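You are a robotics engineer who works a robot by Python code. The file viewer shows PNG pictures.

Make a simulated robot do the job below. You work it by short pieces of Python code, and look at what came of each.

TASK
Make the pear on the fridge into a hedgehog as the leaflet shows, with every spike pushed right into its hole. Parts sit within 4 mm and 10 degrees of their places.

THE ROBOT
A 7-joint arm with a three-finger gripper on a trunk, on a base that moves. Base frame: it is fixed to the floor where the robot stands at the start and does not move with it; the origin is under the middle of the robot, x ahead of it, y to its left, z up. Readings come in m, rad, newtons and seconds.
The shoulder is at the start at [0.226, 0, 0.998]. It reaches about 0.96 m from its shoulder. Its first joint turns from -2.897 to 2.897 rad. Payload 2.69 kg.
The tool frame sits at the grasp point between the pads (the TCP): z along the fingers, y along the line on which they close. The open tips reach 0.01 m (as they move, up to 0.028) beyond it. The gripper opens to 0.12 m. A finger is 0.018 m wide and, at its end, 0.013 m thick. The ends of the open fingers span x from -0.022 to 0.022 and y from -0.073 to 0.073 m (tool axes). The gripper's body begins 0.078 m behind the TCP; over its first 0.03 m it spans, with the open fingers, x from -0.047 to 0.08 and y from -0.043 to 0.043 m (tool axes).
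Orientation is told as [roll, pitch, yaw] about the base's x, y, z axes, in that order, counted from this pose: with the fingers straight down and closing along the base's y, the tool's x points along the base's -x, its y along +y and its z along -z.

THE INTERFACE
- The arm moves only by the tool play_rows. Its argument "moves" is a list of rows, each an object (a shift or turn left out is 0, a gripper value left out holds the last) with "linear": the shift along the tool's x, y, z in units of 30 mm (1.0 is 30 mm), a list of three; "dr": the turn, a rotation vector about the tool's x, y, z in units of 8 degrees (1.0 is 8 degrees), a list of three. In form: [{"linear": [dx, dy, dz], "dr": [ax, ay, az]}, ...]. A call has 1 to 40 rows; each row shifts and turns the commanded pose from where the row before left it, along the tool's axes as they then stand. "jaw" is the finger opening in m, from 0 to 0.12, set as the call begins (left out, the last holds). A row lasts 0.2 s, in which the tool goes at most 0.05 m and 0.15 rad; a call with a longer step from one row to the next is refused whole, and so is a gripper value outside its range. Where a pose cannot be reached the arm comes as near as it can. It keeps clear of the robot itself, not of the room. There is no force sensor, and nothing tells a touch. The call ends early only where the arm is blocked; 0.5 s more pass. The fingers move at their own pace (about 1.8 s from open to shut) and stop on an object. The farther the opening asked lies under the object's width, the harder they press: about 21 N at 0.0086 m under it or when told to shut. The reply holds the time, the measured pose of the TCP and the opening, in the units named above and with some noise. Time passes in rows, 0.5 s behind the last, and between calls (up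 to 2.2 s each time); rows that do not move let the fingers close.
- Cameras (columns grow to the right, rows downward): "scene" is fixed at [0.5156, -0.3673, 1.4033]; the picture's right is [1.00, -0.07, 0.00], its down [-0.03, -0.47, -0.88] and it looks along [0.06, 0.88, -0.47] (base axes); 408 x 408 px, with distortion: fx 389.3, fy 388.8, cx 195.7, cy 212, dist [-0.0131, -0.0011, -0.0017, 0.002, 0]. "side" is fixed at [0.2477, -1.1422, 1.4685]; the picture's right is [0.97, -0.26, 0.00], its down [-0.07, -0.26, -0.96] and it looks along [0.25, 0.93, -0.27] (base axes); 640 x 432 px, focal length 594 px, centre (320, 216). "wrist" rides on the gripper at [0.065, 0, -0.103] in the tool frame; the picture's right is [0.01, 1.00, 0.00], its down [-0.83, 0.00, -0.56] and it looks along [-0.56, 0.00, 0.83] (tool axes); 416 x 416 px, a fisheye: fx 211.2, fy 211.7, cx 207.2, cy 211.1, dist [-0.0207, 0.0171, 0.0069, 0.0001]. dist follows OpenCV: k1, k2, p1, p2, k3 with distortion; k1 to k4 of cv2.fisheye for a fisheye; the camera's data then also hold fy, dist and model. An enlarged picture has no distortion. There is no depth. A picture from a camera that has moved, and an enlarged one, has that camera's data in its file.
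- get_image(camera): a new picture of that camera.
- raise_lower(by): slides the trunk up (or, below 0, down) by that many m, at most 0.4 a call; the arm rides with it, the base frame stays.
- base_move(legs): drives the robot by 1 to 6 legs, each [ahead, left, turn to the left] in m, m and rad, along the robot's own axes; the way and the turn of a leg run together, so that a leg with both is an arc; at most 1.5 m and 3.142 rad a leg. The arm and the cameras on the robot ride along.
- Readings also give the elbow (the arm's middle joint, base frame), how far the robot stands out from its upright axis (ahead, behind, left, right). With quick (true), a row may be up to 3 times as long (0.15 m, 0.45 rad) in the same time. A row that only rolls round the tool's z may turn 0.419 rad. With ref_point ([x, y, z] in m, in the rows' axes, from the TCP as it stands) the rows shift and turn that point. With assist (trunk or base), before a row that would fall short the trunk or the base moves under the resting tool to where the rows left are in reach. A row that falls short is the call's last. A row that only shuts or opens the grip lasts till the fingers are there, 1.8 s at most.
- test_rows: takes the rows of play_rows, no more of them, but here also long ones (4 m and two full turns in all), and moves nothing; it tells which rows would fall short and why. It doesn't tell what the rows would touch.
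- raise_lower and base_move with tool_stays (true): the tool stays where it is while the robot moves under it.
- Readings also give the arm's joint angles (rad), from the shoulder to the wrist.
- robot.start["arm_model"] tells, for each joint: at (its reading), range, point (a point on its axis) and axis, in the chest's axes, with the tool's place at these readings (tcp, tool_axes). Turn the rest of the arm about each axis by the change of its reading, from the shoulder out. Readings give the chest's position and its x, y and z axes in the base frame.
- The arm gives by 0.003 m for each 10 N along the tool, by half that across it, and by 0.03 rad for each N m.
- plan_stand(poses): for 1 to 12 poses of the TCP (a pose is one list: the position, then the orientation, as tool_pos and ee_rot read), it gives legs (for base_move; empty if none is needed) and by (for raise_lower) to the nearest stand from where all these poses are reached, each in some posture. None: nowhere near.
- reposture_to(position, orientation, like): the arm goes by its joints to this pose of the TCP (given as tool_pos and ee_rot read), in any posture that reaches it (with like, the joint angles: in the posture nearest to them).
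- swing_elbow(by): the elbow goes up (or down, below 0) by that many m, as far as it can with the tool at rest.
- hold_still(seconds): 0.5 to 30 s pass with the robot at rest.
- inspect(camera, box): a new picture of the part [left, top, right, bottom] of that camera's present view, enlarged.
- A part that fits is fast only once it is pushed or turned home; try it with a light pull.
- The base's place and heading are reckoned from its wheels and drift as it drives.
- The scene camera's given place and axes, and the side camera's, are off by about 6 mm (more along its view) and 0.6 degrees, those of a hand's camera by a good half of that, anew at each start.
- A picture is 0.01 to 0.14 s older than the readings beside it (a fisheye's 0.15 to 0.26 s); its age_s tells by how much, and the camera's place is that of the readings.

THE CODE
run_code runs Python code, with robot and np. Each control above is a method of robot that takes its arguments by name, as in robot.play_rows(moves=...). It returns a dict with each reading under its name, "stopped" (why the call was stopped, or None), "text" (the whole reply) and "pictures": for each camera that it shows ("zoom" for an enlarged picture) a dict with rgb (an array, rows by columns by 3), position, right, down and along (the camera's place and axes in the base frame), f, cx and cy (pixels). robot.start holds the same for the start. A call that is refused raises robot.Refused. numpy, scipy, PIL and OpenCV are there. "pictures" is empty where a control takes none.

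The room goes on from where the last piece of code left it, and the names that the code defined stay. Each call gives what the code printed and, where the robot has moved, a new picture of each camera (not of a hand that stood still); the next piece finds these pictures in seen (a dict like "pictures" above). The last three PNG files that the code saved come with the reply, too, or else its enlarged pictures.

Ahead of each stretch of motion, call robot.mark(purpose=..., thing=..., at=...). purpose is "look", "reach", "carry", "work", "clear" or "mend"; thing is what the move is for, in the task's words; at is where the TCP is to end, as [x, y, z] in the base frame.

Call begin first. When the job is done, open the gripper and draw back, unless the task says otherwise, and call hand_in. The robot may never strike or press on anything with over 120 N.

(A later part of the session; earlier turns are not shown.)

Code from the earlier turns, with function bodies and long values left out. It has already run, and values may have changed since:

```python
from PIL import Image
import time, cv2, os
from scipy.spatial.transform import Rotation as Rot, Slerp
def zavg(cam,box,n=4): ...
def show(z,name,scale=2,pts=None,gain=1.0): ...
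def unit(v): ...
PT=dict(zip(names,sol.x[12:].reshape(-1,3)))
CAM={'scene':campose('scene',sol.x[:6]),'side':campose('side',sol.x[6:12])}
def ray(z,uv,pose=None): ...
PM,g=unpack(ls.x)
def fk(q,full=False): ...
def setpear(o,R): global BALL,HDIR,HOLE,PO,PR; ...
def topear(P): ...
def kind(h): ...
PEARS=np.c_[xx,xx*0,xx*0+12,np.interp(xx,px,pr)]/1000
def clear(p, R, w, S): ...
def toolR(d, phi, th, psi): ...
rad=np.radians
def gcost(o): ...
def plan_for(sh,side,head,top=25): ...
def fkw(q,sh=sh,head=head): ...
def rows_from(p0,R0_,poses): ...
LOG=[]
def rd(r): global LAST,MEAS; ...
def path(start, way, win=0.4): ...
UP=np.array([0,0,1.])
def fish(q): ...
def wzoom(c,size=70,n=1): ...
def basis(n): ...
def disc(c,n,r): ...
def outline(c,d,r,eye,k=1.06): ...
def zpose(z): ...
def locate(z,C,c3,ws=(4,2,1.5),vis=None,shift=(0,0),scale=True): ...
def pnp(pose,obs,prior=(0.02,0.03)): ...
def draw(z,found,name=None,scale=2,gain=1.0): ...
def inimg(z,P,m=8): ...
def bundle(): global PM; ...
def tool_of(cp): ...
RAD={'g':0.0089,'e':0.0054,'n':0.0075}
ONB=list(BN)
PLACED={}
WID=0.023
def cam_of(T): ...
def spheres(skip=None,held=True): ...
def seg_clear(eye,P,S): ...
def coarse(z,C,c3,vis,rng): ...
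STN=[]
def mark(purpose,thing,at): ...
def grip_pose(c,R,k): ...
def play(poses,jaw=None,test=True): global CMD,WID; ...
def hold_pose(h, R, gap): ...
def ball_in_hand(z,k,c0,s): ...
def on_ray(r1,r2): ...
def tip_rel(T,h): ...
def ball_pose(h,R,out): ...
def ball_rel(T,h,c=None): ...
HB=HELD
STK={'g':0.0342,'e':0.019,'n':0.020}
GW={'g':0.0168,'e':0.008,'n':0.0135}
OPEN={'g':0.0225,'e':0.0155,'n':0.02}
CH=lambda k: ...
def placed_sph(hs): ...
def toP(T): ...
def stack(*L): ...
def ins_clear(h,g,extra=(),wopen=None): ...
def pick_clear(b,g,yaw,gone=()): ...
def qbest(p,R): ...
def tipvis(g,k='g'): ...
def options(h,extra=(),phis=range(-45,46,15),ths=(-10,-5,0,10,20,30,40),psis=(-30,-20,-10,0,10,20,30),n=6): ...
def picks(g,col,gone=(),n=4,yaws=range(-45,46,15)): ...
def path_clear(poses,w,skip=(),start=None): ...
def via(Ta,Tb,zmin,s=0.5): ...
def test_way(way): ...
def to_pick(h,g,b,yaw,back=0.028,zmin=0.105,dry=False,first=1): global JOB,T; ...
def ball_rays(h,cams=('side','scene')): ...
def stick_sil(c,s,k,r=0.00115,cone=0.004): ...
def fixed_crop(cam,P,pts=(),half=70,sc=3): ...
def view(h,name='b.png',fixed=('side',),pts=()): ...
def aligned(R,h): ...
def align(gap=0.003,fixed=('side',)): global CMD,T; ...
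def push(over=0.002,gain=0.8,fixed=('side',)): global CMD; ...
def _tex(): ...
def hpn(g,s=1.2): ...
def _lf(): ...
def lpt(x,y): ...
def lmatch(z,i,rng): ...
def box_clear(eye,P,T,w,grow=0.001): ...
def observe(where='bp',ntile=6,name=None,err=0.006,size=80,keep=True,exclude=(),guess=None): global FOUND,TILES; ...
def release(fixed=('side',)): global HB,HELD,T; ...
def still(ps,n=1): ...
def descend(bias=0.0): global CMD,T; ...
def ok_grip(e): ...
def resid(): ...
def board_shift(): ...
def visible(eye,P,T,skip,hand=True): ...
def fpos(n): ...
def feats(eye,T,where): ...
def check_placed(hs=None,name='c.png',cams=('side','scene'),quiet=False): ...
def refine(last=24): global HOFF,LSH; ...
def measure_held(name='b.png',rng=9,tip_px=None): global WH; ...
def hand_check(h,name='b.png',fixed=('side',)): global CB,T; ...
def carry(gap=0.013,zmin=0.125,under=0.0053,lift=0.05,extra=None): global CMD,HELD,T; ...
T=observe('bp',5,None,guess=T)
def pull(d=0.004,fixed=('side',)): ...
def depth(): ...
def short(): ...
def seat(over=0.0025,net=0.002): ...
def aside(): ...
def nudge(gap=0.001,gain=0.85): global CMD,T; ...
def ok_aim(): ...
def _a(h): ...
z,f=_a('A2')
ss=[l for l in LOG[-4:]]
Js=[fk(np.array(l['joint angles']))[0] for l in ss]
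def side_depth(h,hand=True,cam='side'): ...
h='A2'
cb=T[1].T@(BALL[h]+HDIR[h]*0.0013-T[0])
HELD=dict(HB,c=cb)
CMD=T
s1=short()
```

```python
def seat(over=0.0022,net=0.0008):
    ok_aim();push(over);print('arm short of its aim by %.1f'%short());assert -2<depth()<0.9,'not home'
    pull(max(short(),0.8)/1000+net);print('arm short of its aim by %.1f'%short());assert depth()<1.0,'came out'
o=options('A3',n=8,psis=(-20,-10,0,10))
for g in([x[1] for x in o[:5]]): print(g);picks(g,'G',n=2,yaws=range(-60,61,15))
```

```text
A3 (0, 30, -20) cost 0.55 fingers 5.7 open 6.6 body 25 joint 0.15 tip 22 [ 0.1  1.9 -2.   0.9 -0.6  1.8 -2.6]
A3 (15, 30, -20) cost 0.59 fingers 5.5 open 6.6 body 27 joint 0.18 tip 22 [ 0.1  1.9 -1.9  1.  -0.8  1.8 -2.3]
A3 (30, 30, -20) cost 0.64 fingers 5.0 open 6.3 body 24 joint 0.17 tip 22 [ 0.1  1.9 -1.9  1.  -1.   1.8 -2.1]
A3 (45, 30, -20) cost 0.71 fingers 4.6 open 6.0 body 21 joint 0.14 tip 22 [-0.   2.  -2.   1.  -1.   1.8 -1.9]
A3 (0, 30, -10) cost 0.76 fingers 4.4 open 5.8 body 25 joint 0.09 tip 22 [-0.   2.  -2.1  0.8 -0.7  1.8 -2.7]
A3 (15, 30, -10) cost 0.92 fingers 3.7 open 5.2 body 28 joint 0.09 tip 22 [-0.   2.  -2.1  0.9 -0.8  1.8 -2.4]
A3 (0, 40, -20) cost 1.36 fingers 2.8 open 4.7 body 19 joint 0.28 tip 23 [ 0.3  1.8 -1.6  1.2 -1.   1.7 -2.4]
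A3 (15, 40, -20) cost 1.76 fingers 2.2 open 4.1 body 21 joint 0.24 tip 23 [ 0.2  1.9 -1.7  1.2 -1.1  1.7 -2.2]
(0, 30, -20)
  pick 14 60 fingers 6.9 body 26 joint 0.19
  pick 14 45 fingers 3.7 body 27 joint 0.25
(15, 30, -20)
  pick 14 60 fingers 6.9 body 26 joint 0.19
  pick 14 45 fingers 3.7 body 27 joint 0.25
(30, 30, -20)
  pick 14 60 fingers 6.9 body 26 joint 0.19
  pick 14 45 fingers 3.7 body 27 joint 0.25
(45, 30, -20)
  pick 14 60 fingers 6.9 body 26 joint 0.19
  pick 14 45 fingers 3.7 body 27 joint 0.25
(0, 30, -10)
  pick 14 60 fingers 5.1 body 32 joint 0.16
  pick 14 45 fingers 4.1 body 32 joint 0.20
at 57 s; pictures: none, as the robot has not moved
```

```python
def aligned(R,h):
    s=R@HELD['s'];ax=np.cross(s,-HDIR[h]);a=np.arcsin(np.linalg.norm(ax));return Rot.from_rotvec(unit(ax)*(a-rad(1.0))).as_matrix()@R if a>rad(2.5) else R
def regrip_fix():
    global CMD,T
    k=JOB['k'];R=T[1];pg=PT['g'+JOB['b']]-R@CH(k);CMD=T
    play(still(path(CMD,[(pg,R,0.015)],0.2)));T=observe('bp',5,None,err=0.003);c=T[1].T@(PT['g'+JOB['b']]-T[0]);print('berry in hand',(c*1000).round(2));return np.abs(c-CH(k))*1000
def fetch(h,g,b,yaw,bias=0.0,zmin=0.105,**kw):
    global CMD
    CMD=T;to_pick(h,g,b,yaw,first=0,zmin=zmin);check_placed(name=None)
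    e=descend(bias)
    if e[0]>1.5 or e[1]>1.3 or e[2]>2.0: e=regrip_fix()
    ok_grip(e);carry(**kw)
def insert(**kw):
    assert HELD['score']>4
    align();os.replace('b.png','a.png')
    if aside()[1]>0.0012: nudge()
    seat(**kw);release();os.remove('b.png')
fetch('A3',(30,30,-20),'14',52)
```

```text
way: fingers 5.6 body 32.0
t=60.7 rows 19 meas-cmd mm [ 1.7 -1.6  3. ] deg [ 0.32 -0.02  0.03] w 0.0225 q [-0.35  1.96 -1.69  1.69 -1.77  1.68 -0.56] chest 1.0312 
seen 8+5l rms 0.49 worst g23 1.0 sd [0.21 0.15 0.22] | off cmd [ 0.98 -1.56  0.33] deg [-0.14 -0.13  0.04] | base-model [ 9.3  2.  -3.4]
side off nominal: A1 [ 0.  -0.1] A0 [-0.6 -0.4] A2 [-0.2  0.3]
scene off nominal: A1 [-0.2 -0.1] A0 [-0.7 -0.2] A2 [-0.3  0.5]
t=62.6 rows 9 meas-cmd mm [-0.5  1.9  4.1] deg [0.31 0.15 0.1 ] w 0.0225 q [-0.35  1.94 -1.72  1.66 -1.8   1.65 -0.57] chest 1.0312 
seen 7+4l rms 0.63 worst g14 1.7 sd [0.25 0.19 0.23] | off cmd [-1.03  1.82  1.29] deg [0.1  0.08 0.07] | base-model [ 9.4  2.4 -3.3]
berry in hand [ 0.72 -1.93 22.42] aim [ 0.   0.4 22.2]
t=63.7 rows 5 meas-cmd mm [2.3 1.1 2.8] deg [0.21 0.07 0.03] w 0.0225 q [-0.35  1.94 -1.72  1.68 -1.8   1.65 -0.56] chest 1.0312 
seen 7+4l rms 0.69 worst g14 1.8 sd [0.27 0.19 0.24] | off cmd [ 0.94  0.35 -0.74] deg [0.03 0.03 0.  ] | base-model [10.3  1.7 -2.5]
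berry in hand [ 0.49  1.02 21.23]
way: fingers 16.5 body 25.4 spike 13.2
t=68.7 rows 22 meas-cmd mm [-0.9 -1.   3.8] deg [ 0.43  0.31 -0.46] w 0.017 q [ 0.01  1.85 -1.7   0.83 -1.15  1.96 -2.09] chest 1.0296 
held: berry [ 0.09  0.37 21.09] by grip [ 0.1  0.4 21. ] by size [-0.   0.4 21.3] w 0.017 stick turned deg [2.3 0.5] score 11.9
seen 15+2l rms 0.52 worst B4 1.5 sd [0.09 0.09 0.16] | off cmd [-1.15 -0.48  0.52] deg [ 0.03  0.24 -0.46] | base-model [ 8.6  2.5 -2.8]
A3 point: out 13.34, aside (tool x,y) [2.17 1.04] angle 2.7
at 69 s; pictures: scene, wrist, side, b.png
```

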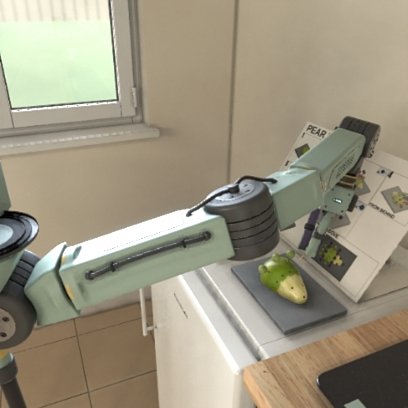

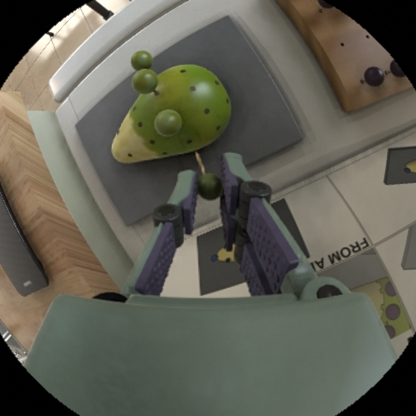

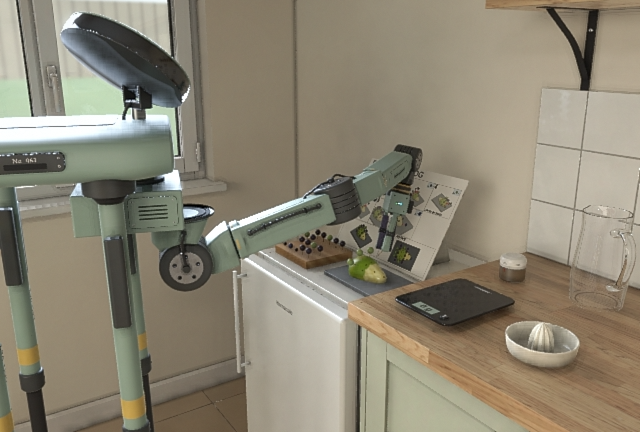

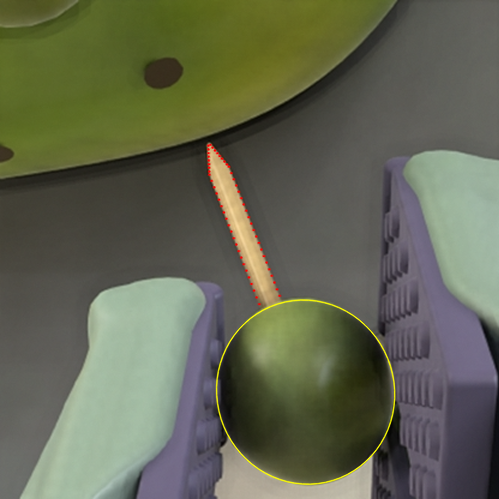

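```python
BIAS=np.zeros(3);EBAR=PR@np.array([0.0,-0.0003,-0.0003]);REF=np.array([0,0,0.025]);_done=[None]
def rebase(g,learn=True):
    global CMD,BIAS,EBAR
    pc=CMD[0]+CMD[1]@REF;E=BIAS+(T[0]+T[1]@REF)-pc
    if learn and _done[0]!=LAST['time']: EBAR=0.7*EBAR+0.3*E;_done[0]=LAST['time']
    nb=EBAR+g*(E-EBAR);R=Slerp([0,1],Rot.from_matrix([CMD[1],T[1]]))(0.5).as_matrix();CMD=(pc+nb-BIAS-R@REF,R);BIAS=nb
def descend(bias=0.0):
    global T
    k=JOB['k'];assert len(STN[-1]['obs'])>=5
    rebase(0.25);R=CMD[1];pg=PT['g'+JOB['b']]-R@(CH(k)+[0,bias,0])
    play(still(path(CMD,[(pg-R[:,2]*0.013,R,0.04),(pg,R,0.03)])))
    T=observe('bp',5,None,err=0.003);c=T[1].T@(PT['g'+JOB['b']]-T[0]);print('berry in hand',(c*1000).round(2))
    return np.abs(c-CH(k))*1000
def regrip_fix():
    global T
    k=JOB['k'];rebase(0.8);R=CMD[1];pg=PT['g'+JOB['b']]-R@CH(k)
    play(still(path(CMD,[(pg,R,0.015)],0.2)));T=observe('bp',5,None,err=0.003);c=T[1].T@(PT['g'+JOB['b']]-T[0]);print('berry in hand',(c*1000).round(2));return np.abs(c-CH(k))*1000
LEAN=unit(np.array([-0.0003,-0.0005,-0.022])@PR.T)
def carry(gap=0.013,zmin=0.125,under=0.0053,lift=0.05,extra=None):
    global T,HELD
    k,h,b=JOB['k'],JOB['h'],JOB['b'];cg=T[1].T@(PT['g'+b]-T[0]);cg[1]=CH(k)[1];s0=T[1].T@LEAN;rebase(0.2)
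    HELD=dict(k=k,b=b,c=cg,cg=cg,s=s0,s0=s0);ONB.remove(b);Ri=JOB['Ri'];Ri=aligned(Ri,h,0);p0,R=CMD
    P=(hold_pose(h,Ri,gap),Ri);Q=(P[0]+HDIR[h]*0.016,Ri);U=(p0+UP*lift,R)
    way=[(p0+UP*0.016,R,0.04),U+(0.15,)]+[via(U,Q,zmin,s)+(0.22,) for s in(extra or(0.55,))]+[Q+(0.18,),P+(0.05,)]
    ps=[CMD]*3+still(path(CMD,way));cl=path_clear(ps,GW[k]);print('way: fingers %.1f body %.1f spike %.1f'%(cl[12:,0].min(),cl[:,1].min(),cl[14:,2].min()))
    if not(cl[12:,0].min()>2 and cl[:,1].min()>8 and cl[14:,2].min()>4): ONB.append(b);HELD=None;raise RuntimeError('way too tight '+str(cl.round(0).tolist()))
    mark('carry',JOB['name'],ball_pose(h,Ri,0));play(ps,jaw=GW[k]-under)
    assert WID>GW[k]-0.002,'nothing held?'
    measure_held();T=observe('bp',5,None);tip_rel(T,h)
def aligned(R,h,tol=2.5):
    s=R@HELD['s'];ax=np.cross(s,-HDIR[h]);a=np.arcsin(np.linalg.norm(ax));return Rot.from_rotvec(unit(ax)*(a-rad(tol*0.4))).as_matrix()@R if a>rad(tol) else R
def tipW(): return T[0]+T[1]@(HELD['c']+HELD['s']*STK[HELD['k']])
def align(gap=0.003,fixed=('side',)):
    global T
    h=JOB['h'];rebase(0.4);R=aligned(CMD[1],h);g0=aside()[0]
    play(still(path(CMD,[(hold_pose(h,R,gap+(g0-gap)*0.6),R,0.02,0.15),(hold_pose(h,R,gap),R,0.02)])))
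    T=observe('bp',5,None,err=0.003);tip_rel(T,h);view(h,fixed=fixed,pts=[tipW()])
def nudge(gap=0.001):
    global T
    h=JOB['h'];rebase(0.85);R=CMD[1]
    play(still(path(CMD,[(hold_pose(h,R,gap),R,0.01)],0.2)));T=observe('bp',5,None,err=0.003);tip_rel(T,h)
def push(over=0.002,fixed=('side',)):
    h=JOB['h'];g0=aside()[0];rebase(0.75);R=CMD[1]
    mark('work',JOB['name'],ball_pose(h,R,0));A=hold_pose(h,R,min(0.0005,g0-0.001));B=ball_pose(h,R,-over);B=0.5*B+0.5*(A+HDIR[h]*((B-A)@HDIR[h]))
    play(still(path(CMD,[(A,R,0.01),(B,R,0.02)])));hand_check(h,fixed=fixed)
def fetch(h,g,b,yaw,bias=0.0,zmin=0.105,**kw):
    rebase(0.0,False);to_pick(h,g,b,yaw,first=0,zmin=zmin);check_placed(name=None)
    e=descend(bias)
    if e[0]>1.5 or e[1]>1.3 or e[2]>2.0: e=regrip_fix()
    ok_grip(e);carry(**kw)
STK['g']=0.0332;measure_held();tip_rel(T,'A3')
Image.fromarray(np.hstack([fixed_crop(c,tipW(),[tipW(),T[0]+T[1]@HELD['c']],55,4) for c in('side','scene')])).save('a.png');os.remove('b.png')
```

```text
held: berry [ 0.07  0.37 21.11] by grip [ 0.1  0.4 21. ] by size [-0.1  0.4 21.4] w 0.017 stick turned deg [1.9 0.6] score 11.9
A3 point: out 13.13, aside (tool x,y) [1.97 1.1 ] angle 2.4
at 69 s; pictures: a.png
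```

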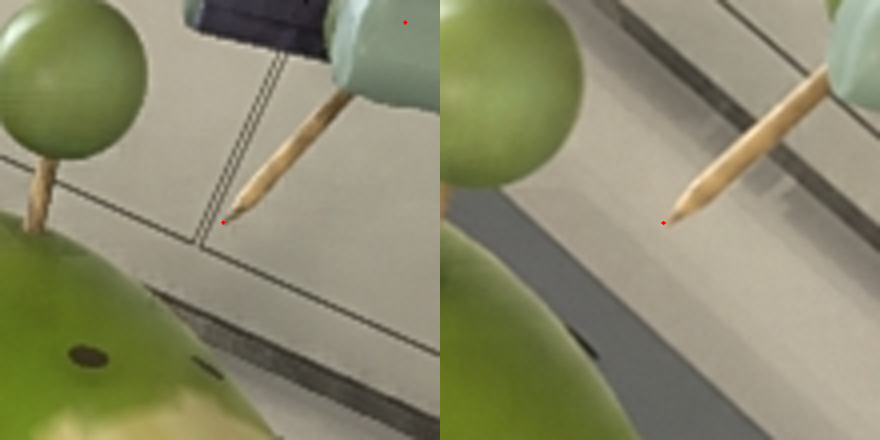

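```python
STK['g']=0.0334;measure_held();insert()
```

```text
held: berry [ 0.08  0.37 21.11] by grip [ 0.1  0.4 21. ] by size [-0.1  0.4 21.4] w 0.017 stick turned deg [1.5 0.7] score 12.1
t=70.4 rows 8 meas-cmd mm [ 1.3 -1.4  2.3] deg [ 0.36  0.1  -0.21] w 0.017 q [ 0.05  1.85 -1.7   0.9  -1.14  1.93 -2.06] chest 1.0296 
seen 15+2l rms 0.51 worst B4 1.0 sd [0.07 0.09 0.18] | off cmd [-0.76  0.06 -0.93] deg [ 0.05  0.08 -0.16] | base-model [ 8.4  0.5 -2.8]
A3 point: out 2.57, aside (tool x,y) [-0.08  1.09] angle 2.0
t=71.5 rows 5 meas-cmd mm [ 1.8 -1.   3.1] deg [ 0.33  0.06 -0.13] w 0.017 q [ 0.06  1.85 -1.69  0.92 -1.14  1.93 -2.06] chest 1.0296 
seen 15+2l rms 0.48 worst pA1 0.9 sd [0.07 0.08 0.17] | off cmd [0.9  0.06 0.19] deg [ 0.03  0.07 -0.13] | base-model [ 8.4  1.7 -3.2]
A3 point: out 1.09, aside (tool x,y) [-0.37 -0.74] angle 2.0
t=73.8 rows 11 meas-cmd mm [1.6 1.  4.5] deg [ 0.48  0.18 -0.18] w 0.017 q [ 0.11  1.85 -1.68  1.03 -1.13  1.9  -2.  ] chest 1.0296 
seen 13+2l rms 0.59 worst E1 1.4 sd [0.04 0.07 0.16] | off cmd [-0.2   1.48  1.24] deg [ 0.04  0.02 -0.09] | base-model [ 9.2  1.  -2.8]
in hand [ 0.06  0.25 21.12] was [ 0.08  0.37 21.11]
A3 berry: out of place -0.31, aside (tool x,y) [-0.37 -0.42]
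arm short of its aim by 1.9
t=74.9 rows 5 meas-cmd mm [ 1.8 -1.   2.8] deg [ 0.23  0.2  -0.15] w 0.017 q [ 0.11  1.85 -1.68  1.02 -1.13  1.9  -2.  ] chest 1.0296 
seen 13+2l rms 0.70 worst E0 2.1 sd [0.04 0.07 0.16] | off cmd [ 0.03 -0.71 -0.5 ] deg [-0.2   0.03 -0.08] | base-model [ 9.3  1.1 -2.7]
in hand [ 0.06  0.25 21.13] was [ 0.08  0.37 21.11]
A3 berry: out of place -0.38, aside (tool x,y) [-0.49 -0.38]
arm short of its aim by -0.9
t=75.9 rows 3 meas-cmd mm [ 0.8 -2.4  1.7] deg [ 0.23  0.2  -0.21] w 0.0228 q [ 0.11  1.85 -1.68  1.02 -1.13  1.9  -2.01] chest 1.0296 
seen 14+2l rms 0.55 worst E1 1.4 sd [0.04 0.06 0.15] | off cmd [ 0.5   0.3  -0.53] deg [-0.17  0.05 -0.08] | base-model [ 6.6  1.7 -3.8]
hand sprang out 0.77 mm, aside [-0.7  -0.18] | berry if on axis: out of place -0.40, miss 0.16 moved in picture [0.3  0.23 0.15]
at 76 s; pictures: scene, wrist, side, a.png, c.png
```

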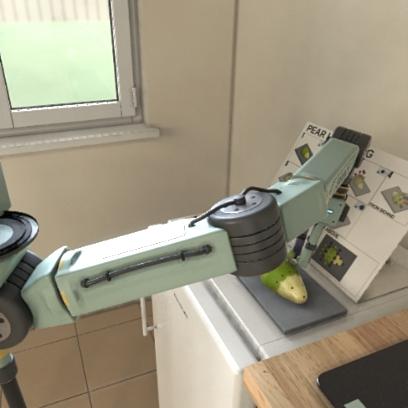

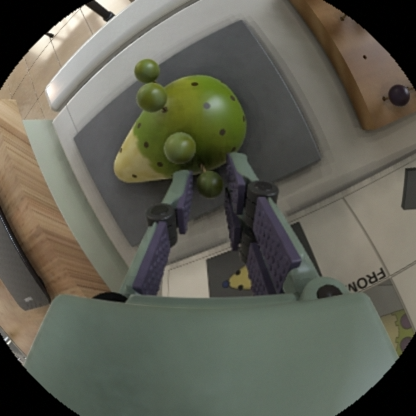

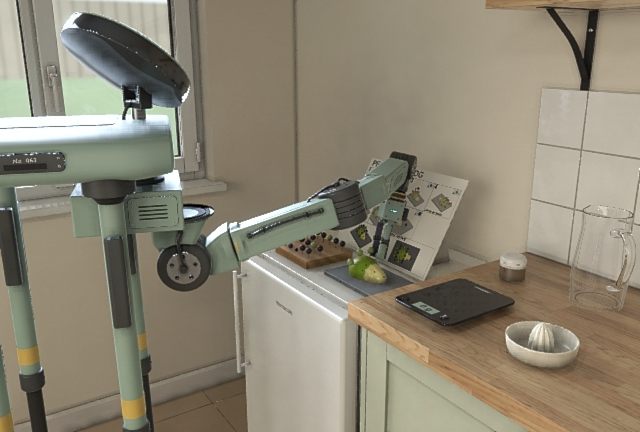

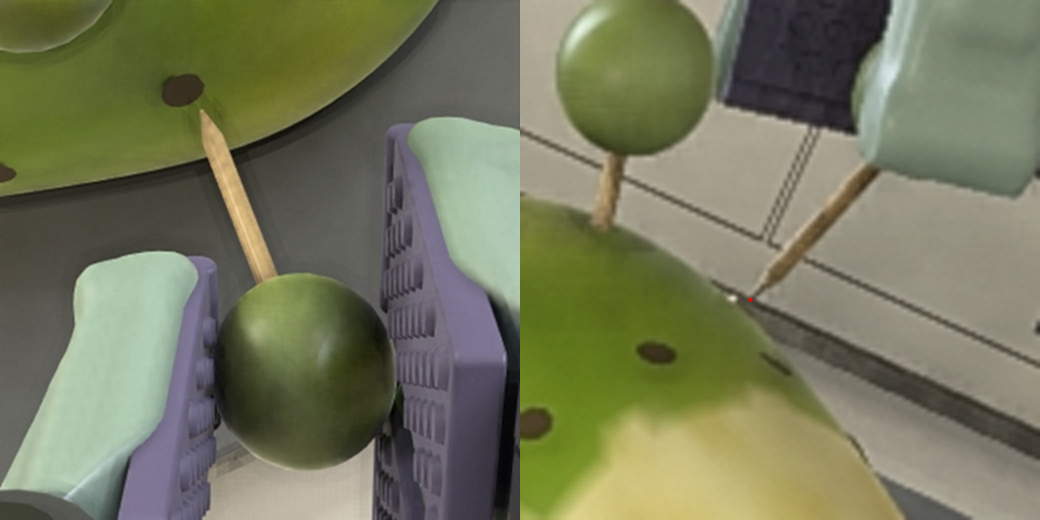

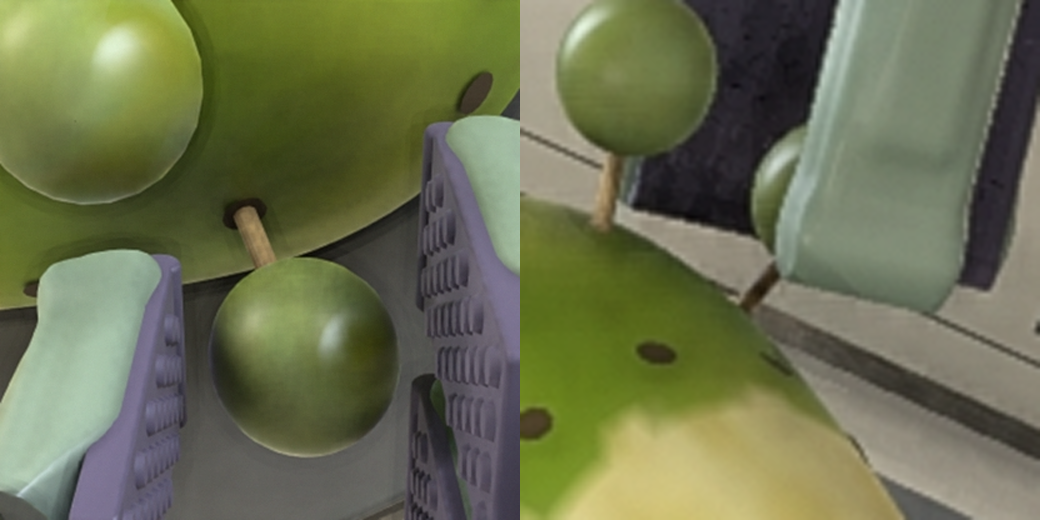

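```python
def nudge(gap=0.001):
    global T
    h=JOB['h'];rebase(0.6);R=CMD[1]
    play(still(path(CMD,[(hold_pose(h,R,gap),R,0.01)],0.2)));T=observe('bp',5,None,err=0.003);tip_rel(T,h)
def push(over=0.002,fixed=('side',)):
    h=JOB['h'];g0=aside()[0];rebase(0.55);R=CMD[1]
    mark('work',JOB['name'],ball_pose(h,R,0));A=hold_pose(h,R,min(0.0005,g0-0.001));B=ball_pose(h,R,-over);B=0.5*B+0.5*(A+HDIR[h]*((B-A)@HDIR[h]))
    play(still(path(CMD,[(A,R,0.01),(B,R,0.02)])));hand_check(h,fixed=fixed)
def ok_aim(): a,l=aside();assert l<0.0016 and a>-0.002,'not on the axis'
def insert(**kw):
    assert HELD['score']>4
    align();os.replace('b.png','a.png')
    if aside()[1]>0.0015: nudge()
    seat(**kw);release();os.remove('b.png')
OP={}
for h,ex in(('B4',()),('B3',('B4',)),('B2',('B3','B4')),('B0',('B2','B3','B4')),('B1',('B0','B2','B3','B4'))):
    OP[h]=options(h,ex,n=3)
options('B1',('B2','B3','B4'),n=2);options('B0',('B1','B2','B3','B4'),n=2);
```

```text
B4 (0, 40, -20) cost 1.95 fingers 2.7 open 0.8 body 27 joint 0.16 tip 23 [-0.1  2.  -2.1  0.9 -0.9  1.8 -2.6]
B4 (15, 40, -20) cost 1.99 fingers 2.8 open 0.8 body 27 joint 0.15 tip 23 [-0.2  2.  -2.1  1.  -1.1  1.8 -2.3]
B4 (45, 40, -20) cost 2.05 fingers 2.8 open 2.4 body 34 joint 0.08 tip 23 [-0.4  2.  -2.4  1.  -1.1  1.9 -2. ]
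B3 (-30, 30, 0) cost 0.32 fingers 5.6 open 6.9 body 30 joint 0.14 tip 22 [ 0.1  1.9 -1.6  1.4 -1.3  1.8 -2.8]
B3 (-15, 30, 0) cost 0.32 fingers 4.3 open 3.9 body 32 joint 0.16 tip 22 [ 0.1  2.  -1.7  1.4 -1.4  1.8 -2.6]
B3 (-30, 30, -10) cost 0.40 fingers 7.4 open 5.8 body 27 joint 0.14 tip 22 [ 0.2  1.9 -1.6  1.3 -1.3  1.8 -2.8]
B2 (-15, 10, 0) cost 0.10 fingers 4.9 open 4.4 body 40 joint 0.13 tip 17 [ 0.2  2.  -1.6  1.7 -1.5  1.8 -2.3]
B2 (-30, 10, 0) cost 0.11 fingers 5.7 open 4.3 body 41 joint 0.16 tip 17 [ 0.2  2.  -1.6  1.7 -1.5  1.8 -2.6]
B2 (-15, 20, 0) cost 0.15 fingers 6.1 open 5.1 body 36 joint 0.18 tip 20 [ 0.3  1.9 -1.5  1.9 -1.7  1.8 -2.3]
B0 (-45, 0, -10) cost 0.22 fingers 4.8 open 4.6 body 32 joint 0.15 tip 13 [ 0.3  2.  -1.7  2.4 -2.2  1.8 -2.2]
B0 (-45, -5, -10) cost 0.43 fingers 4.3 open 4.2 body 32 joint 0.11 tip 8 [ 0.2  2.  -1.7  2.3 -2.1  1.8 -2.2]
B0 (45, -5, 0) cost 0.49 fingers 6.1 open 6.3 body 22 joint 0.11 tip 5 [ 0.2  2.  -1.8  2.4 -2.2  1.8 -0.5]
B1 (45, 20, -20) cost 0.56 fingers 4.8 open 5.7 body 25 joint 0.15 tip 21 [ 0.3  2.  -1.7  2.4 -2.3  1.8 -0.7]
B1 (30, 20, -20) cost 0.60 fingers 4.3 open 4.1 body 26 joint 0.13 tip 21 [ 0.4  2.  -1.7  2.4 -2.3  1.6 -1. ]
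B1 (30, 30, -20) cost 1.09 fingers 4.2 open 3.8 body 23 joint 0.09 tip 22 [ 0.3  2.  -1.8  2.5 -2.5  1.8 -0.9]
B1 (0, 20, 0) cost 0.22 fingers 4.2 open 3.3 body 36 joint 0.13 tip 20 [ 0.3  2.  -1.7  2.3 -2.2  1.8 -1.6]
B1 (-15, 0, 0) cost 0.22 fingers 3.9 open 2.5 body 39 joint 0.14 tip 11 [ 0.2  2.  -1.6  2.  -1.8  1.8 -2. ]
B0 (0, -5, -10) cost 1.61 fingers 2.7 open 0.6 body 28 joint 0.12 tip 8 [ 0.3  2.  -1.7  2.4 -2.2  1.8 -1.4]
B0 (0, 0, -10) cost 2.06 fingers 2.7 open 0.6 body 22 joint 0.07 tip 13 [ 0.3  2.  -1.8  2.5 -2.3  1.7 -1.3]
at 76 s; pictures: none, as the robot has not moved
```

```python
o=options('B4',n=6,phis=range(-30,61,10),ths=(20,25,30,35,40),psis=(-30,-25,-20,-15,-10,-5,0,10,20))
def why(h,g,extra=()):
    k=kind(h);R=toolR(PM[h][1],*rad(g));p=topear(BALL[h])-R@CH(k)
    return {n:round(clear(p,R,GW[k]+0.0045,S)[0]*1000,1) for n,S in [('pear',PEARS)]+[(x,np.array(placed_sph([x]))) for x in list(PLACED)+list(extra)] if clear(p,R,GW[k]+0.0045,S)[0]<0.008}
for x in o[:4]: print(x[1],why('B4',x[1]));picks(x[1],'P',n=2,yaws=range(-60,61,15))
```

```text
B4 (10, 40, -20) cost 1.73 fingers 3.0 open 1.1 body 26 joint 0.16 tip 23 [-0.2  2.  -2.1  1.  -1.   1.8 -2.4]
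B4 (10, 40, -15) cost 1.85 fingers 2.8 open 0.8 body 30 joint 0.12 tip 23 [-0.2  2.  -2.2  1.  -1.   1.9 -2.5]
B4 (0, 40, -15) cost 1.94 fingers 2.8 open 0.8 body 29 joint 0.12 tip 23 [-0.2  2.  -2.2  0.9 -0.9  1.8 -2.6]
B4 (0, 40, -20) cost 1.95 fingers 2.7 open 0.8 body 27 joint 0.16 tip 23 [-0.1  2.  -2.1  0.9 -0.9  1.8 -2.6]
B4 (10, 35, -25) cost 2.09 fingers 2.8 open 1.0 body 25 joint 0.11 tip 23 [-0.2  2.  -2.2  0.9 -0.9  1.8 -2.4]
B4 (50, 40, -20) cost 2.12 fingers 4.2 open 4.1 body 32 joint 0.04 tip 23 [-0.4  2.  -2.4  1.  -1.2  1.9 -1.9]
(10, 40, -20) {'pear': np.float64(5.5), 'A3': np.float64(1.1)}
  pick 00 -30 fingers 6.1 body 41 joint 0.27
  pick 30 -30 fingers 6.0 body 27 joint 0.45
(10, 40, -15) {'pear': np.float64(6.9), 'A3': np.float64(0.8)}
  pick 00 -45 fingers 7.0 body 40 joint 0.36
  pick 00 -30 fingers 4.2 body 42 joint 0.25
(0, 40, -15) {'pear': np.float64(6.9), 'A3': np.float64(0.8)}
  pick 00 -45 fingers 7.0 body 40 joint 0.36
  pick 00 -30 fingers 4.2 body 42 joint 0.25
(0, 40, -20) {'pear': np.float64(5.5), 'A3': np.float64(0.8)}
  pick 00 -30 fingers 6.1 body 41 joint 0.27
  pick 30 -30 fingers 6.0 body 27 joint 0.45
at 76 s; pictures: none, as the robot has not moved
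```

```python
def descend(bias=0.0):
    global T
    k=JOB['k'];assert len(STN[-1]['obs'])>=5
    rebase(0.25);R=CMD[1];pg=PT['g'+JOB['b']]-R@(CH(k)+[0,bias,0]);j=abs(WID-OPEN[k])>0.0009
    play([CMD]*j+still(path(CMD,[(pg-R[:,2]*0.013,R,0.04),(pg,R,0.03)])),jaw=OPEN[k] if j else None)
    T=observe('bp',5,None,err=0.003);c=T[1].T@(PT['g'+JOB['b']]-T[0]);print('berry in hand',(c*1000).round(2))
    return np.abs(c-CH(k))*1000
fetch('B4',(10,40,-20),'30',-30);JOB['open']=0.0208
refine()
```

```text
way: fingers 7.4 body 24.5
t=80.2 rows 21 meas-cmd mm [ 2.6 -3.   2.6] deg [0.09 0.13 0.41] w 0.0228 q [ 0.52  1.59 -1.42  1.93 -1.59  0.93 -2.55] chest 1.0323 
seen 8+5l rms 0.42 worst g12 0.6 sd [0.09 0.22 0.14] | off cmd [ 1.14 -2.69 -0.44] deg [-0.02 -0.06  0.16] | base-model [ 9.2  1.3 -3.1]
side off nominal: 
scene off nominal: A3 [-0.3  0.5]
t=82.1 rows 9 meas-cmd mm [ 1.5 -1.5  2.4] deg [0.1  0.16 0.33] w 0.0228 q [ 0.48  1.57 -1.45  1.9  -1.62  0.91 -2.55] chest 1.0323 
seen 8+4l rms 0.51 worst g34 0.9 sd [0.07 0.2  0.12] | off cmd [ 0.79 -0.83 -0.87] deg [ 0.02 -0.04  0.32] | base-model [ 8.6  1.9 -2.9]
berry in hand [-1.37  0.8  22.37]
way: fingers 18.7 body 27.9 spike 12.2
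t=87.5 rows 24 meas-cmd mm [ 0.4 -0.   1.2] deg [ 0.37 -0.05 -0.34] w 0.0171 q [-0.2   1.86 -1.82  0.82 -1.34  2.   -2.46] chest 1.0306 
held: berry [-1.45  0.18 22.31] by grip [-1.5  0.2 22.3] by size [-1.4  0.2 22.2] w 0.0171 stick turned deg [0.  1.7] score 7.8
seen 13+1l rms 0.66 worst E1 1.2 sd [0.08 0.12 0.31] | off cmd [-1.36  0.99 -0.83] deg [ 0.27 -0.29 -0.13] | base-model [ 8.8  0.8 -4.1]
B4 point: out 14.13, aside (tool x,y) [-0.21  1.99] angle 1.7
rms 0.38 leaflet [-0.19 -2.17  3.29] holes [-0.41 -0.59  1.01] | A1 out 0.1 aside 0.0 (sd 0.1); A0 out 0.8 aside 0.1 (sd 0.2); A2 out -0.5 aside 0.1 (sd 0.3); A3 out -0.6 aside 0.2 (sd 0.6)
at 88 s; pictures: scene, wrist, side, b.png
```

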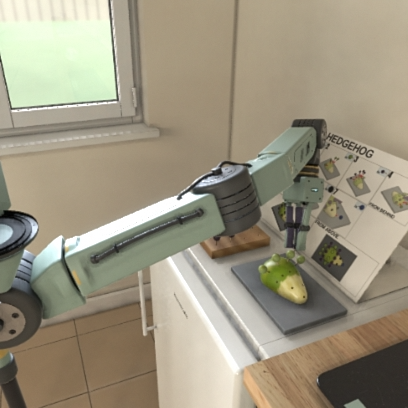

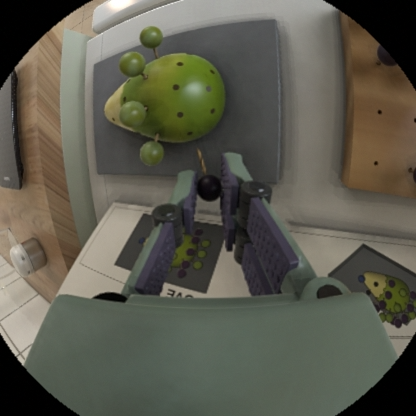

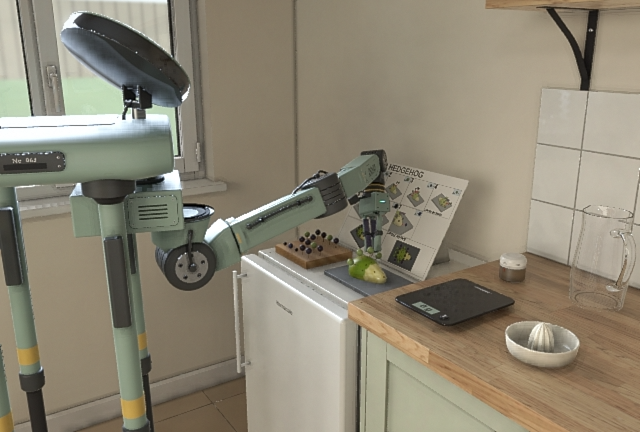

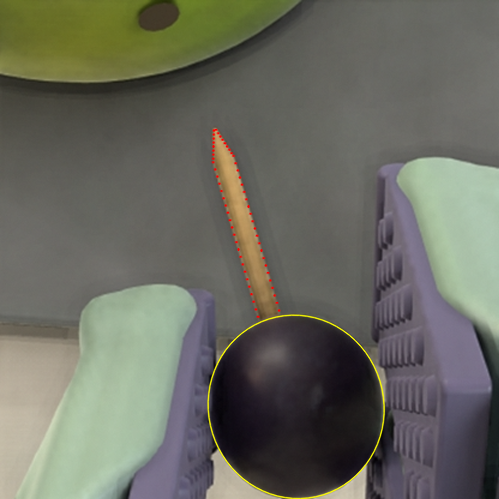

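```python
insert()
```

```text
t=89.2 rows 8 meas-cmd mm [ 0.7 -1.4  2.5] deg [ 0.24  0.09 -0.28] w 0.0171 q [-0.15  1.87 -1.81  0.91 -1.32  1.99 -2.41] chest 1.0306 
seen 12+1l rms 0.48 worst l88 1.1 sd [0.06 0.1  0.24] | off cmd [-0.47  0.29  0.51] deg [ 0.11 -0.11 -0.09] | base-model [ 7.9  1.1 -4.1]
B4 point: out 3.65, aside (tool x,y) [0.28 0.09] angle 1.8
t=91.5 rows 11 meas-cmd mm [1.8 0.2 4.2] deg [ 0.47  0.23 -0.02] w 0.0171 q [-0.07  1.87 -1.79  1.05 -1.31  1.96 -2.35] chest 1.0306 
seen 10+1l rms 0.33 worst pA1 0.6 sd [0.04 0.1  0.22] | off cmd [-0.05  1.7   0.24] deg [0.25 0.07 0.01] | base-model [ 8.3  0.6 -2.2]
in hand [-1.31  0.31 22.42] was [-1.45  0.18 22.31]
B4 berry: out of place -0.86, aside (tool x,y) [-0.68 -0.78]
arm short of its aim by 1.5
t=92.6 rows 5 meas-cmd mm [ 2.5 -1.4  3.1] deg [ 0.11  0.04 -0.2 ] w 0.0171 q [-0.08  1.87 -1.79  1.04 -1.31  1.97 -2.35] chest 1.0306 
seen 11+1l rms 0.29 worst pA1 0.5 sd [0.04 0.11 0.22] | off cmd [ 0.86 -0.04 -0.8 ] deg [-0.1  -0.17 -0.07] | base-model [ 8.3  0.7 -2.2]
in hand [-1.3   0.25 22.44] was [-1.45  0.18 22.31]
B4 berry: out of place -0.84, aside (tool x,y) [-0.75 -0.64]
arm short of its aim by -0.7
t=93.6 rows 3 meas-cmd mm [ 1.3 -0.8  1.6] deg [ 0.11  0.04 -0.09] w 0.0212 q [-0.08  1.87 -1.79  1.04 -1.31  1.97 -2.35] chest 1.0306 
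seen 10+0l rms 0.31 worst pA0 0.6 sd [0.04 0.12 0.25] | off cmd [ 0.45 -0.   -0.82] deg [-0.04 -0.15 -0.02] | base-model [ 8.6  1.7 -3.7]
hand sprang out 0.21 mm, aside [0.13 0.33] | berry if on axis: out of place -0.54, miss 0.43 moved in picture [0.06 0.32 0.03]
at 94 s; pictures: scene, wrist, side, a.png, c.png
```

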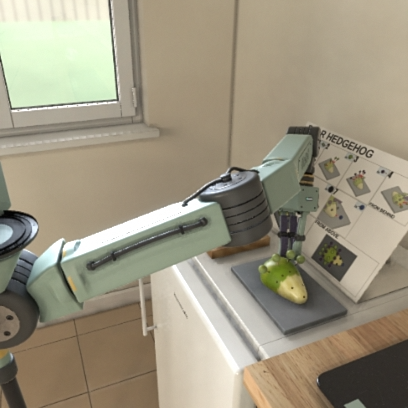

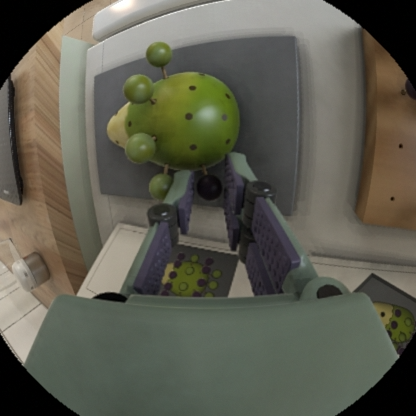

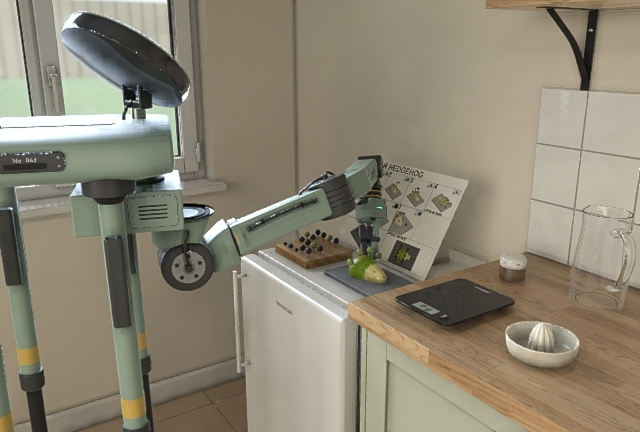

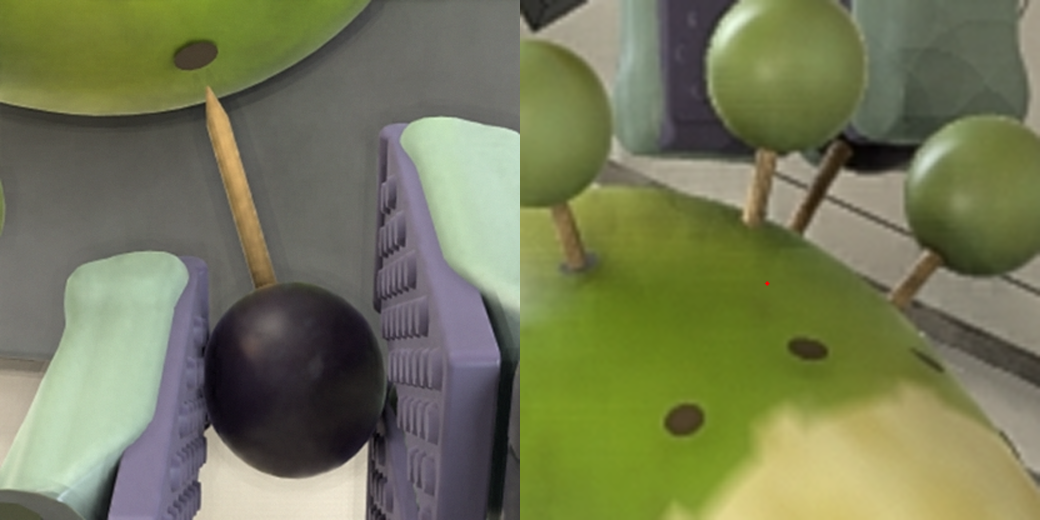

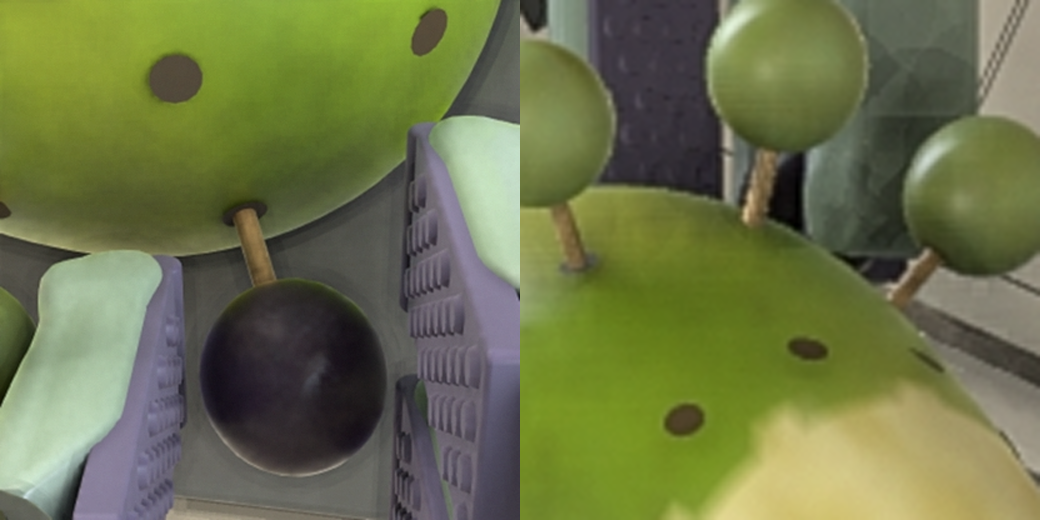

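```python
def insert(**kw):
    assert HELD['score']>4
    align()
    if aside()[1]>0.0015: nudge()
    seat(**kw);release();os.remove('b.png');im=Image.open('c.png');im.resize((im.width*2//3,im.height*2//3),Image.LANCZOS).save('c.png')
g=(-22,30,-5);print(np.array(ins_clear('B3',g))*1000);o=picks(g,'P',n=4)
assert o[0][3]>0.003
fetch('B3',g,o[0][1],o[0][2])
```

```text
[ 5.8294  5.8327 28.9269]
  pick 34 45 fingers 4.3 body 16 joint 0.24
  pick 13 45 fingers 3.2 body 30 joint 0.18
  pick 13 -45 fingers 2.4 body 16 joint 0.51
  pick 01 -45 fingers 2.3 body 16 joint 0.44
way: fingers 6.3 body 27.1
t=97.3 rows 18 meas-cmd mm [ 1.7 -0.4  3.8] deg [-0.24  0.24  0.22] w 0.0212 q [-0.52  1.97 -1.87  1.18 -1.58  1.64 -1.06] chest 1.0306 
seen 19+3l rms 0.58 worst g12 1.4 sd [0.13 0.13 0.17] | off cmd [-0.83 -1.04  1.06] deg [-0.38  0.33  0.28] | base-model [10.4  0.7 -3.4]
side off nominal: A1 [ 0.  -0.1] A0 [-0.6 -0.5] A2 [-0.1  0.4] A3 [-0.3  0.3] B4 [0.2 0.4]
scene off nominal: A1 [-0.2 -0. ] A0 [-0.7 -0.2] A2 [-0.2  0.6] B4 [0.2 0.7]
t=99.5 rows 10 meas-cmd mm [ 1.5 -1.5  3.4] deg [-0.05  0.07  0.08] w 0.0219 q [-0.5   1.94 -1.89  1.19 -1.6   1.61 -1.06] chest 1.0306 
seen 18+4l rms 0.66 worst g10 1.9 sd [0.12 0.14 0.15] | off cmd [ 0.4  -1.37  0.5 ] deg [-0.19  0.18  0.17] | base-model [ 9.2  1.8 -3.2]
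berry in hand [-0.32  1.59 23.08]
way: fingers 22.5 body 16.0 spike 12.2
t=104.9 rows 24 meas-cmd mm [ 2.7 -2.1  2.8] deg [ 0.4  -0.   -0.34] w 0.0164 q [ 0.11  1.94 -1.61  1.31 -1.32  1.82 -2.7 ] chest 1.0321 
held: berry [-0.09  0.38 22.93] by grip [-0.2  0.4 23.1] by size [ 0.3  0.4 22.1] w 0.0164 stick turned deg [-0.5  2.8] score 11.2
seen 19+1l rms 0.59 worst E0 1.3 sd [0.11 0.07 0.14] | off cmd [1.04 0.3  0.38] deg [ 0.42 -0.28 -0.16] | base-model [ 7.5  0.4 -3.7]
B3 point: out 12.98, aside (tool x,y) [0.11 0.37] angle 2.7
at 105 s; pictures: scene, wrist, side, b.png
```

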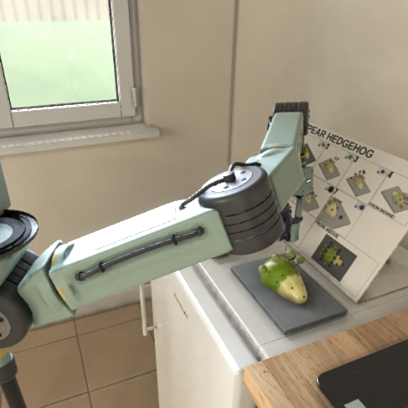

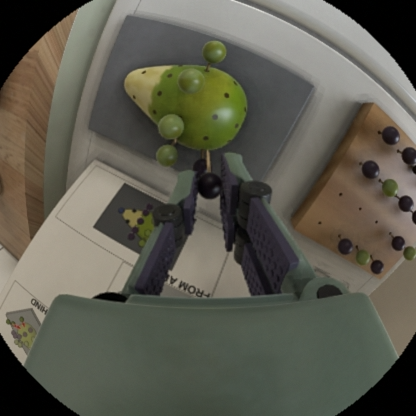

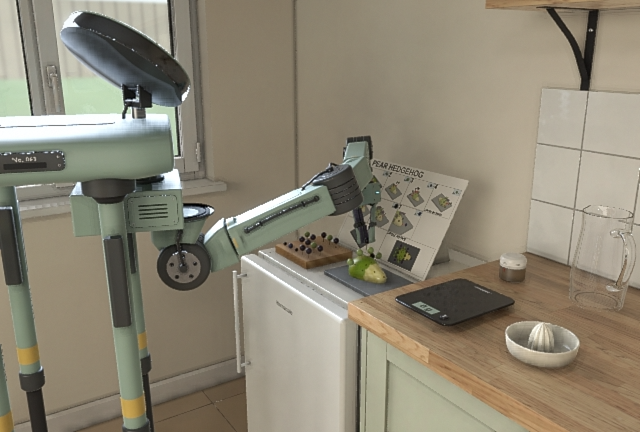

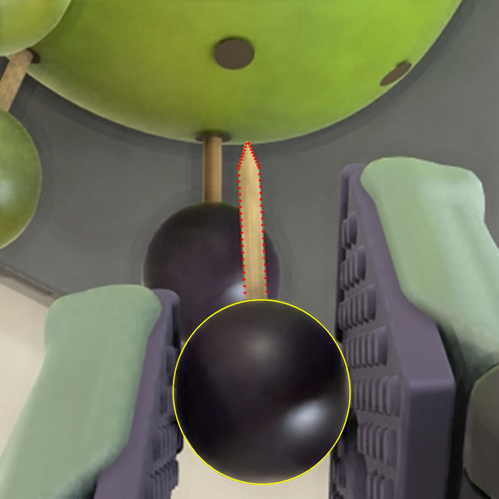

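```python
insert()
o=options('B2',n=3,phis=range(-30,31,15),ths=(0,10,20),psis=(-20,-10,0,10))
for x in o[:2]: print(x[1]);picks(x[1],'P',n=3)
```

```text
t=106.6 rows 8 meas-cmd mm [ 1.5 -0.6  1.2] deg [ 0.23  0.23 -0.41] w 0.0164 q [ 0.12  1.94 -1.62  1.34 -1.33  1.82 -2.69] chest 1.0321 
seen 19+1l rms 0.69 worst E0 1.3 sd [0.1  0.07 0.15] | off cmd [-0.67  0.51 -0.52] deg [ 0.19 -0.03 -0.32] | base-model [ 8.7  0.4 -4.4]
B3 point: out 3.16, aside (tool x,y) [-0.75  0.55] angle 1.1
t=108.9 rows 11 meas-cmd mm [ 2.1 -0.6  4.2] deg [ 0.21  0.22 -0.24] w 0.0164 q [ 0.16  1.92 -1.62  1.42 -1.34  1.79 -2.66] chest 1.0322 
seen 19+1l rms 0.73 worst E0 1.7 sd [0.07 0.05 0.13] | off cmd [-0.34  0.78  1.87] deg [ 0.3 -0.  -0.2] | base-model [ 8.7  0.1 -3.8]
in hand [-0.11  0.48 22.9 ] was [-0.09  0.38 22.93]
B3 berry: out of place -0.24, aside (tool x,y) [ 0.46 -0.73]
arm short of its aim by 1.9
t=110.0 rows 5 meas-cmd mm [ 3.3 -1.6  2. ] deg [ 0.05  0.02 -0.29] w 0.0164 q [ 0.16  1.92 -1.62  1.41 -1.33  1.8  -2.67] chest 1.0321 
seen 19+0l rms 0.68 worst E1 1.6 sd [0.07 0.05 0.15] | off cmd [ 0.88 -0.41 -0.26] deg [ 0.14 -0.12 -0.19] | base-model [ 8.8  0.1 -3.9]
in hand [-0.11  0.48 22.9 ] was [-0.09  0.38 22.93]
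B3 berry: out of place -0.24, aside (tool x,y) [ 0.34 -0.69]
arm short of its aim by -0.8
t=111.0 rows 3 meas-cmd mm [ 1.  -1.9  1.8] deg [ 0.05  0.02 -0.29] w 0.0228 q [ 0.16  1.92 -1.62  1.41 -1.33  1.8  -2.67] chest 1.0321 
seen 18+2l rms 0.72 worst E1 1.9 sd [0.06 0.05 0.12] | off cmd [-0.3   0.08 -0.35] deg [-0.03 -0.16 -0.15] | base-model [ 7.6  0.9 -4. ]
hand sprang out 0.72 mm, aside [-0.57  0.81] | berry if on axis: out of place -0.28, miss 0.37 moved in picture [-0.17  0.32 -0.09]
B2 (-15, 10, 0) cost 0.10 fingers 5.3 open 4.4 body 40 joint 0.13 tip 17 [ 0.2  2.  -1.6  1.7 -1.5  1.8 -2.3]
B2 (-30, 10, 0) cost 0.11 fingers 5.7 open 4.4 body 41 joint 0.16 tip 17 [ 0.2  2.  -1.6  1.7 -1.5  1.8 -2.6]
B2 (-15, 20, 0) cost 0.15 fingers 6.1 open 5.2 body 35 joint 0.18 tip 20 [ 0.3  1.9 -1.5  1.9 -1.7  1.8 -2.3]
(-15, 10, 0)
  pick 01 -45 fingers 5.7 body 27 joint 0.34
  pick 33 45 fingers 5.5 body 28 joint 0.24
  pick 13 -45 fingers 2.4 body 27 joint 0.34
(-30, 10, 0)
  pick 01 -45 fingers 5.7 body 27 joint 0.34
  pick 33 45 fingers 5.5 body 28 joint 0.24
  pick 13 -45 fingers 2.4 body 27 joint 0.34
at 111 s; pictures: scene, wrist, side, c.png
```

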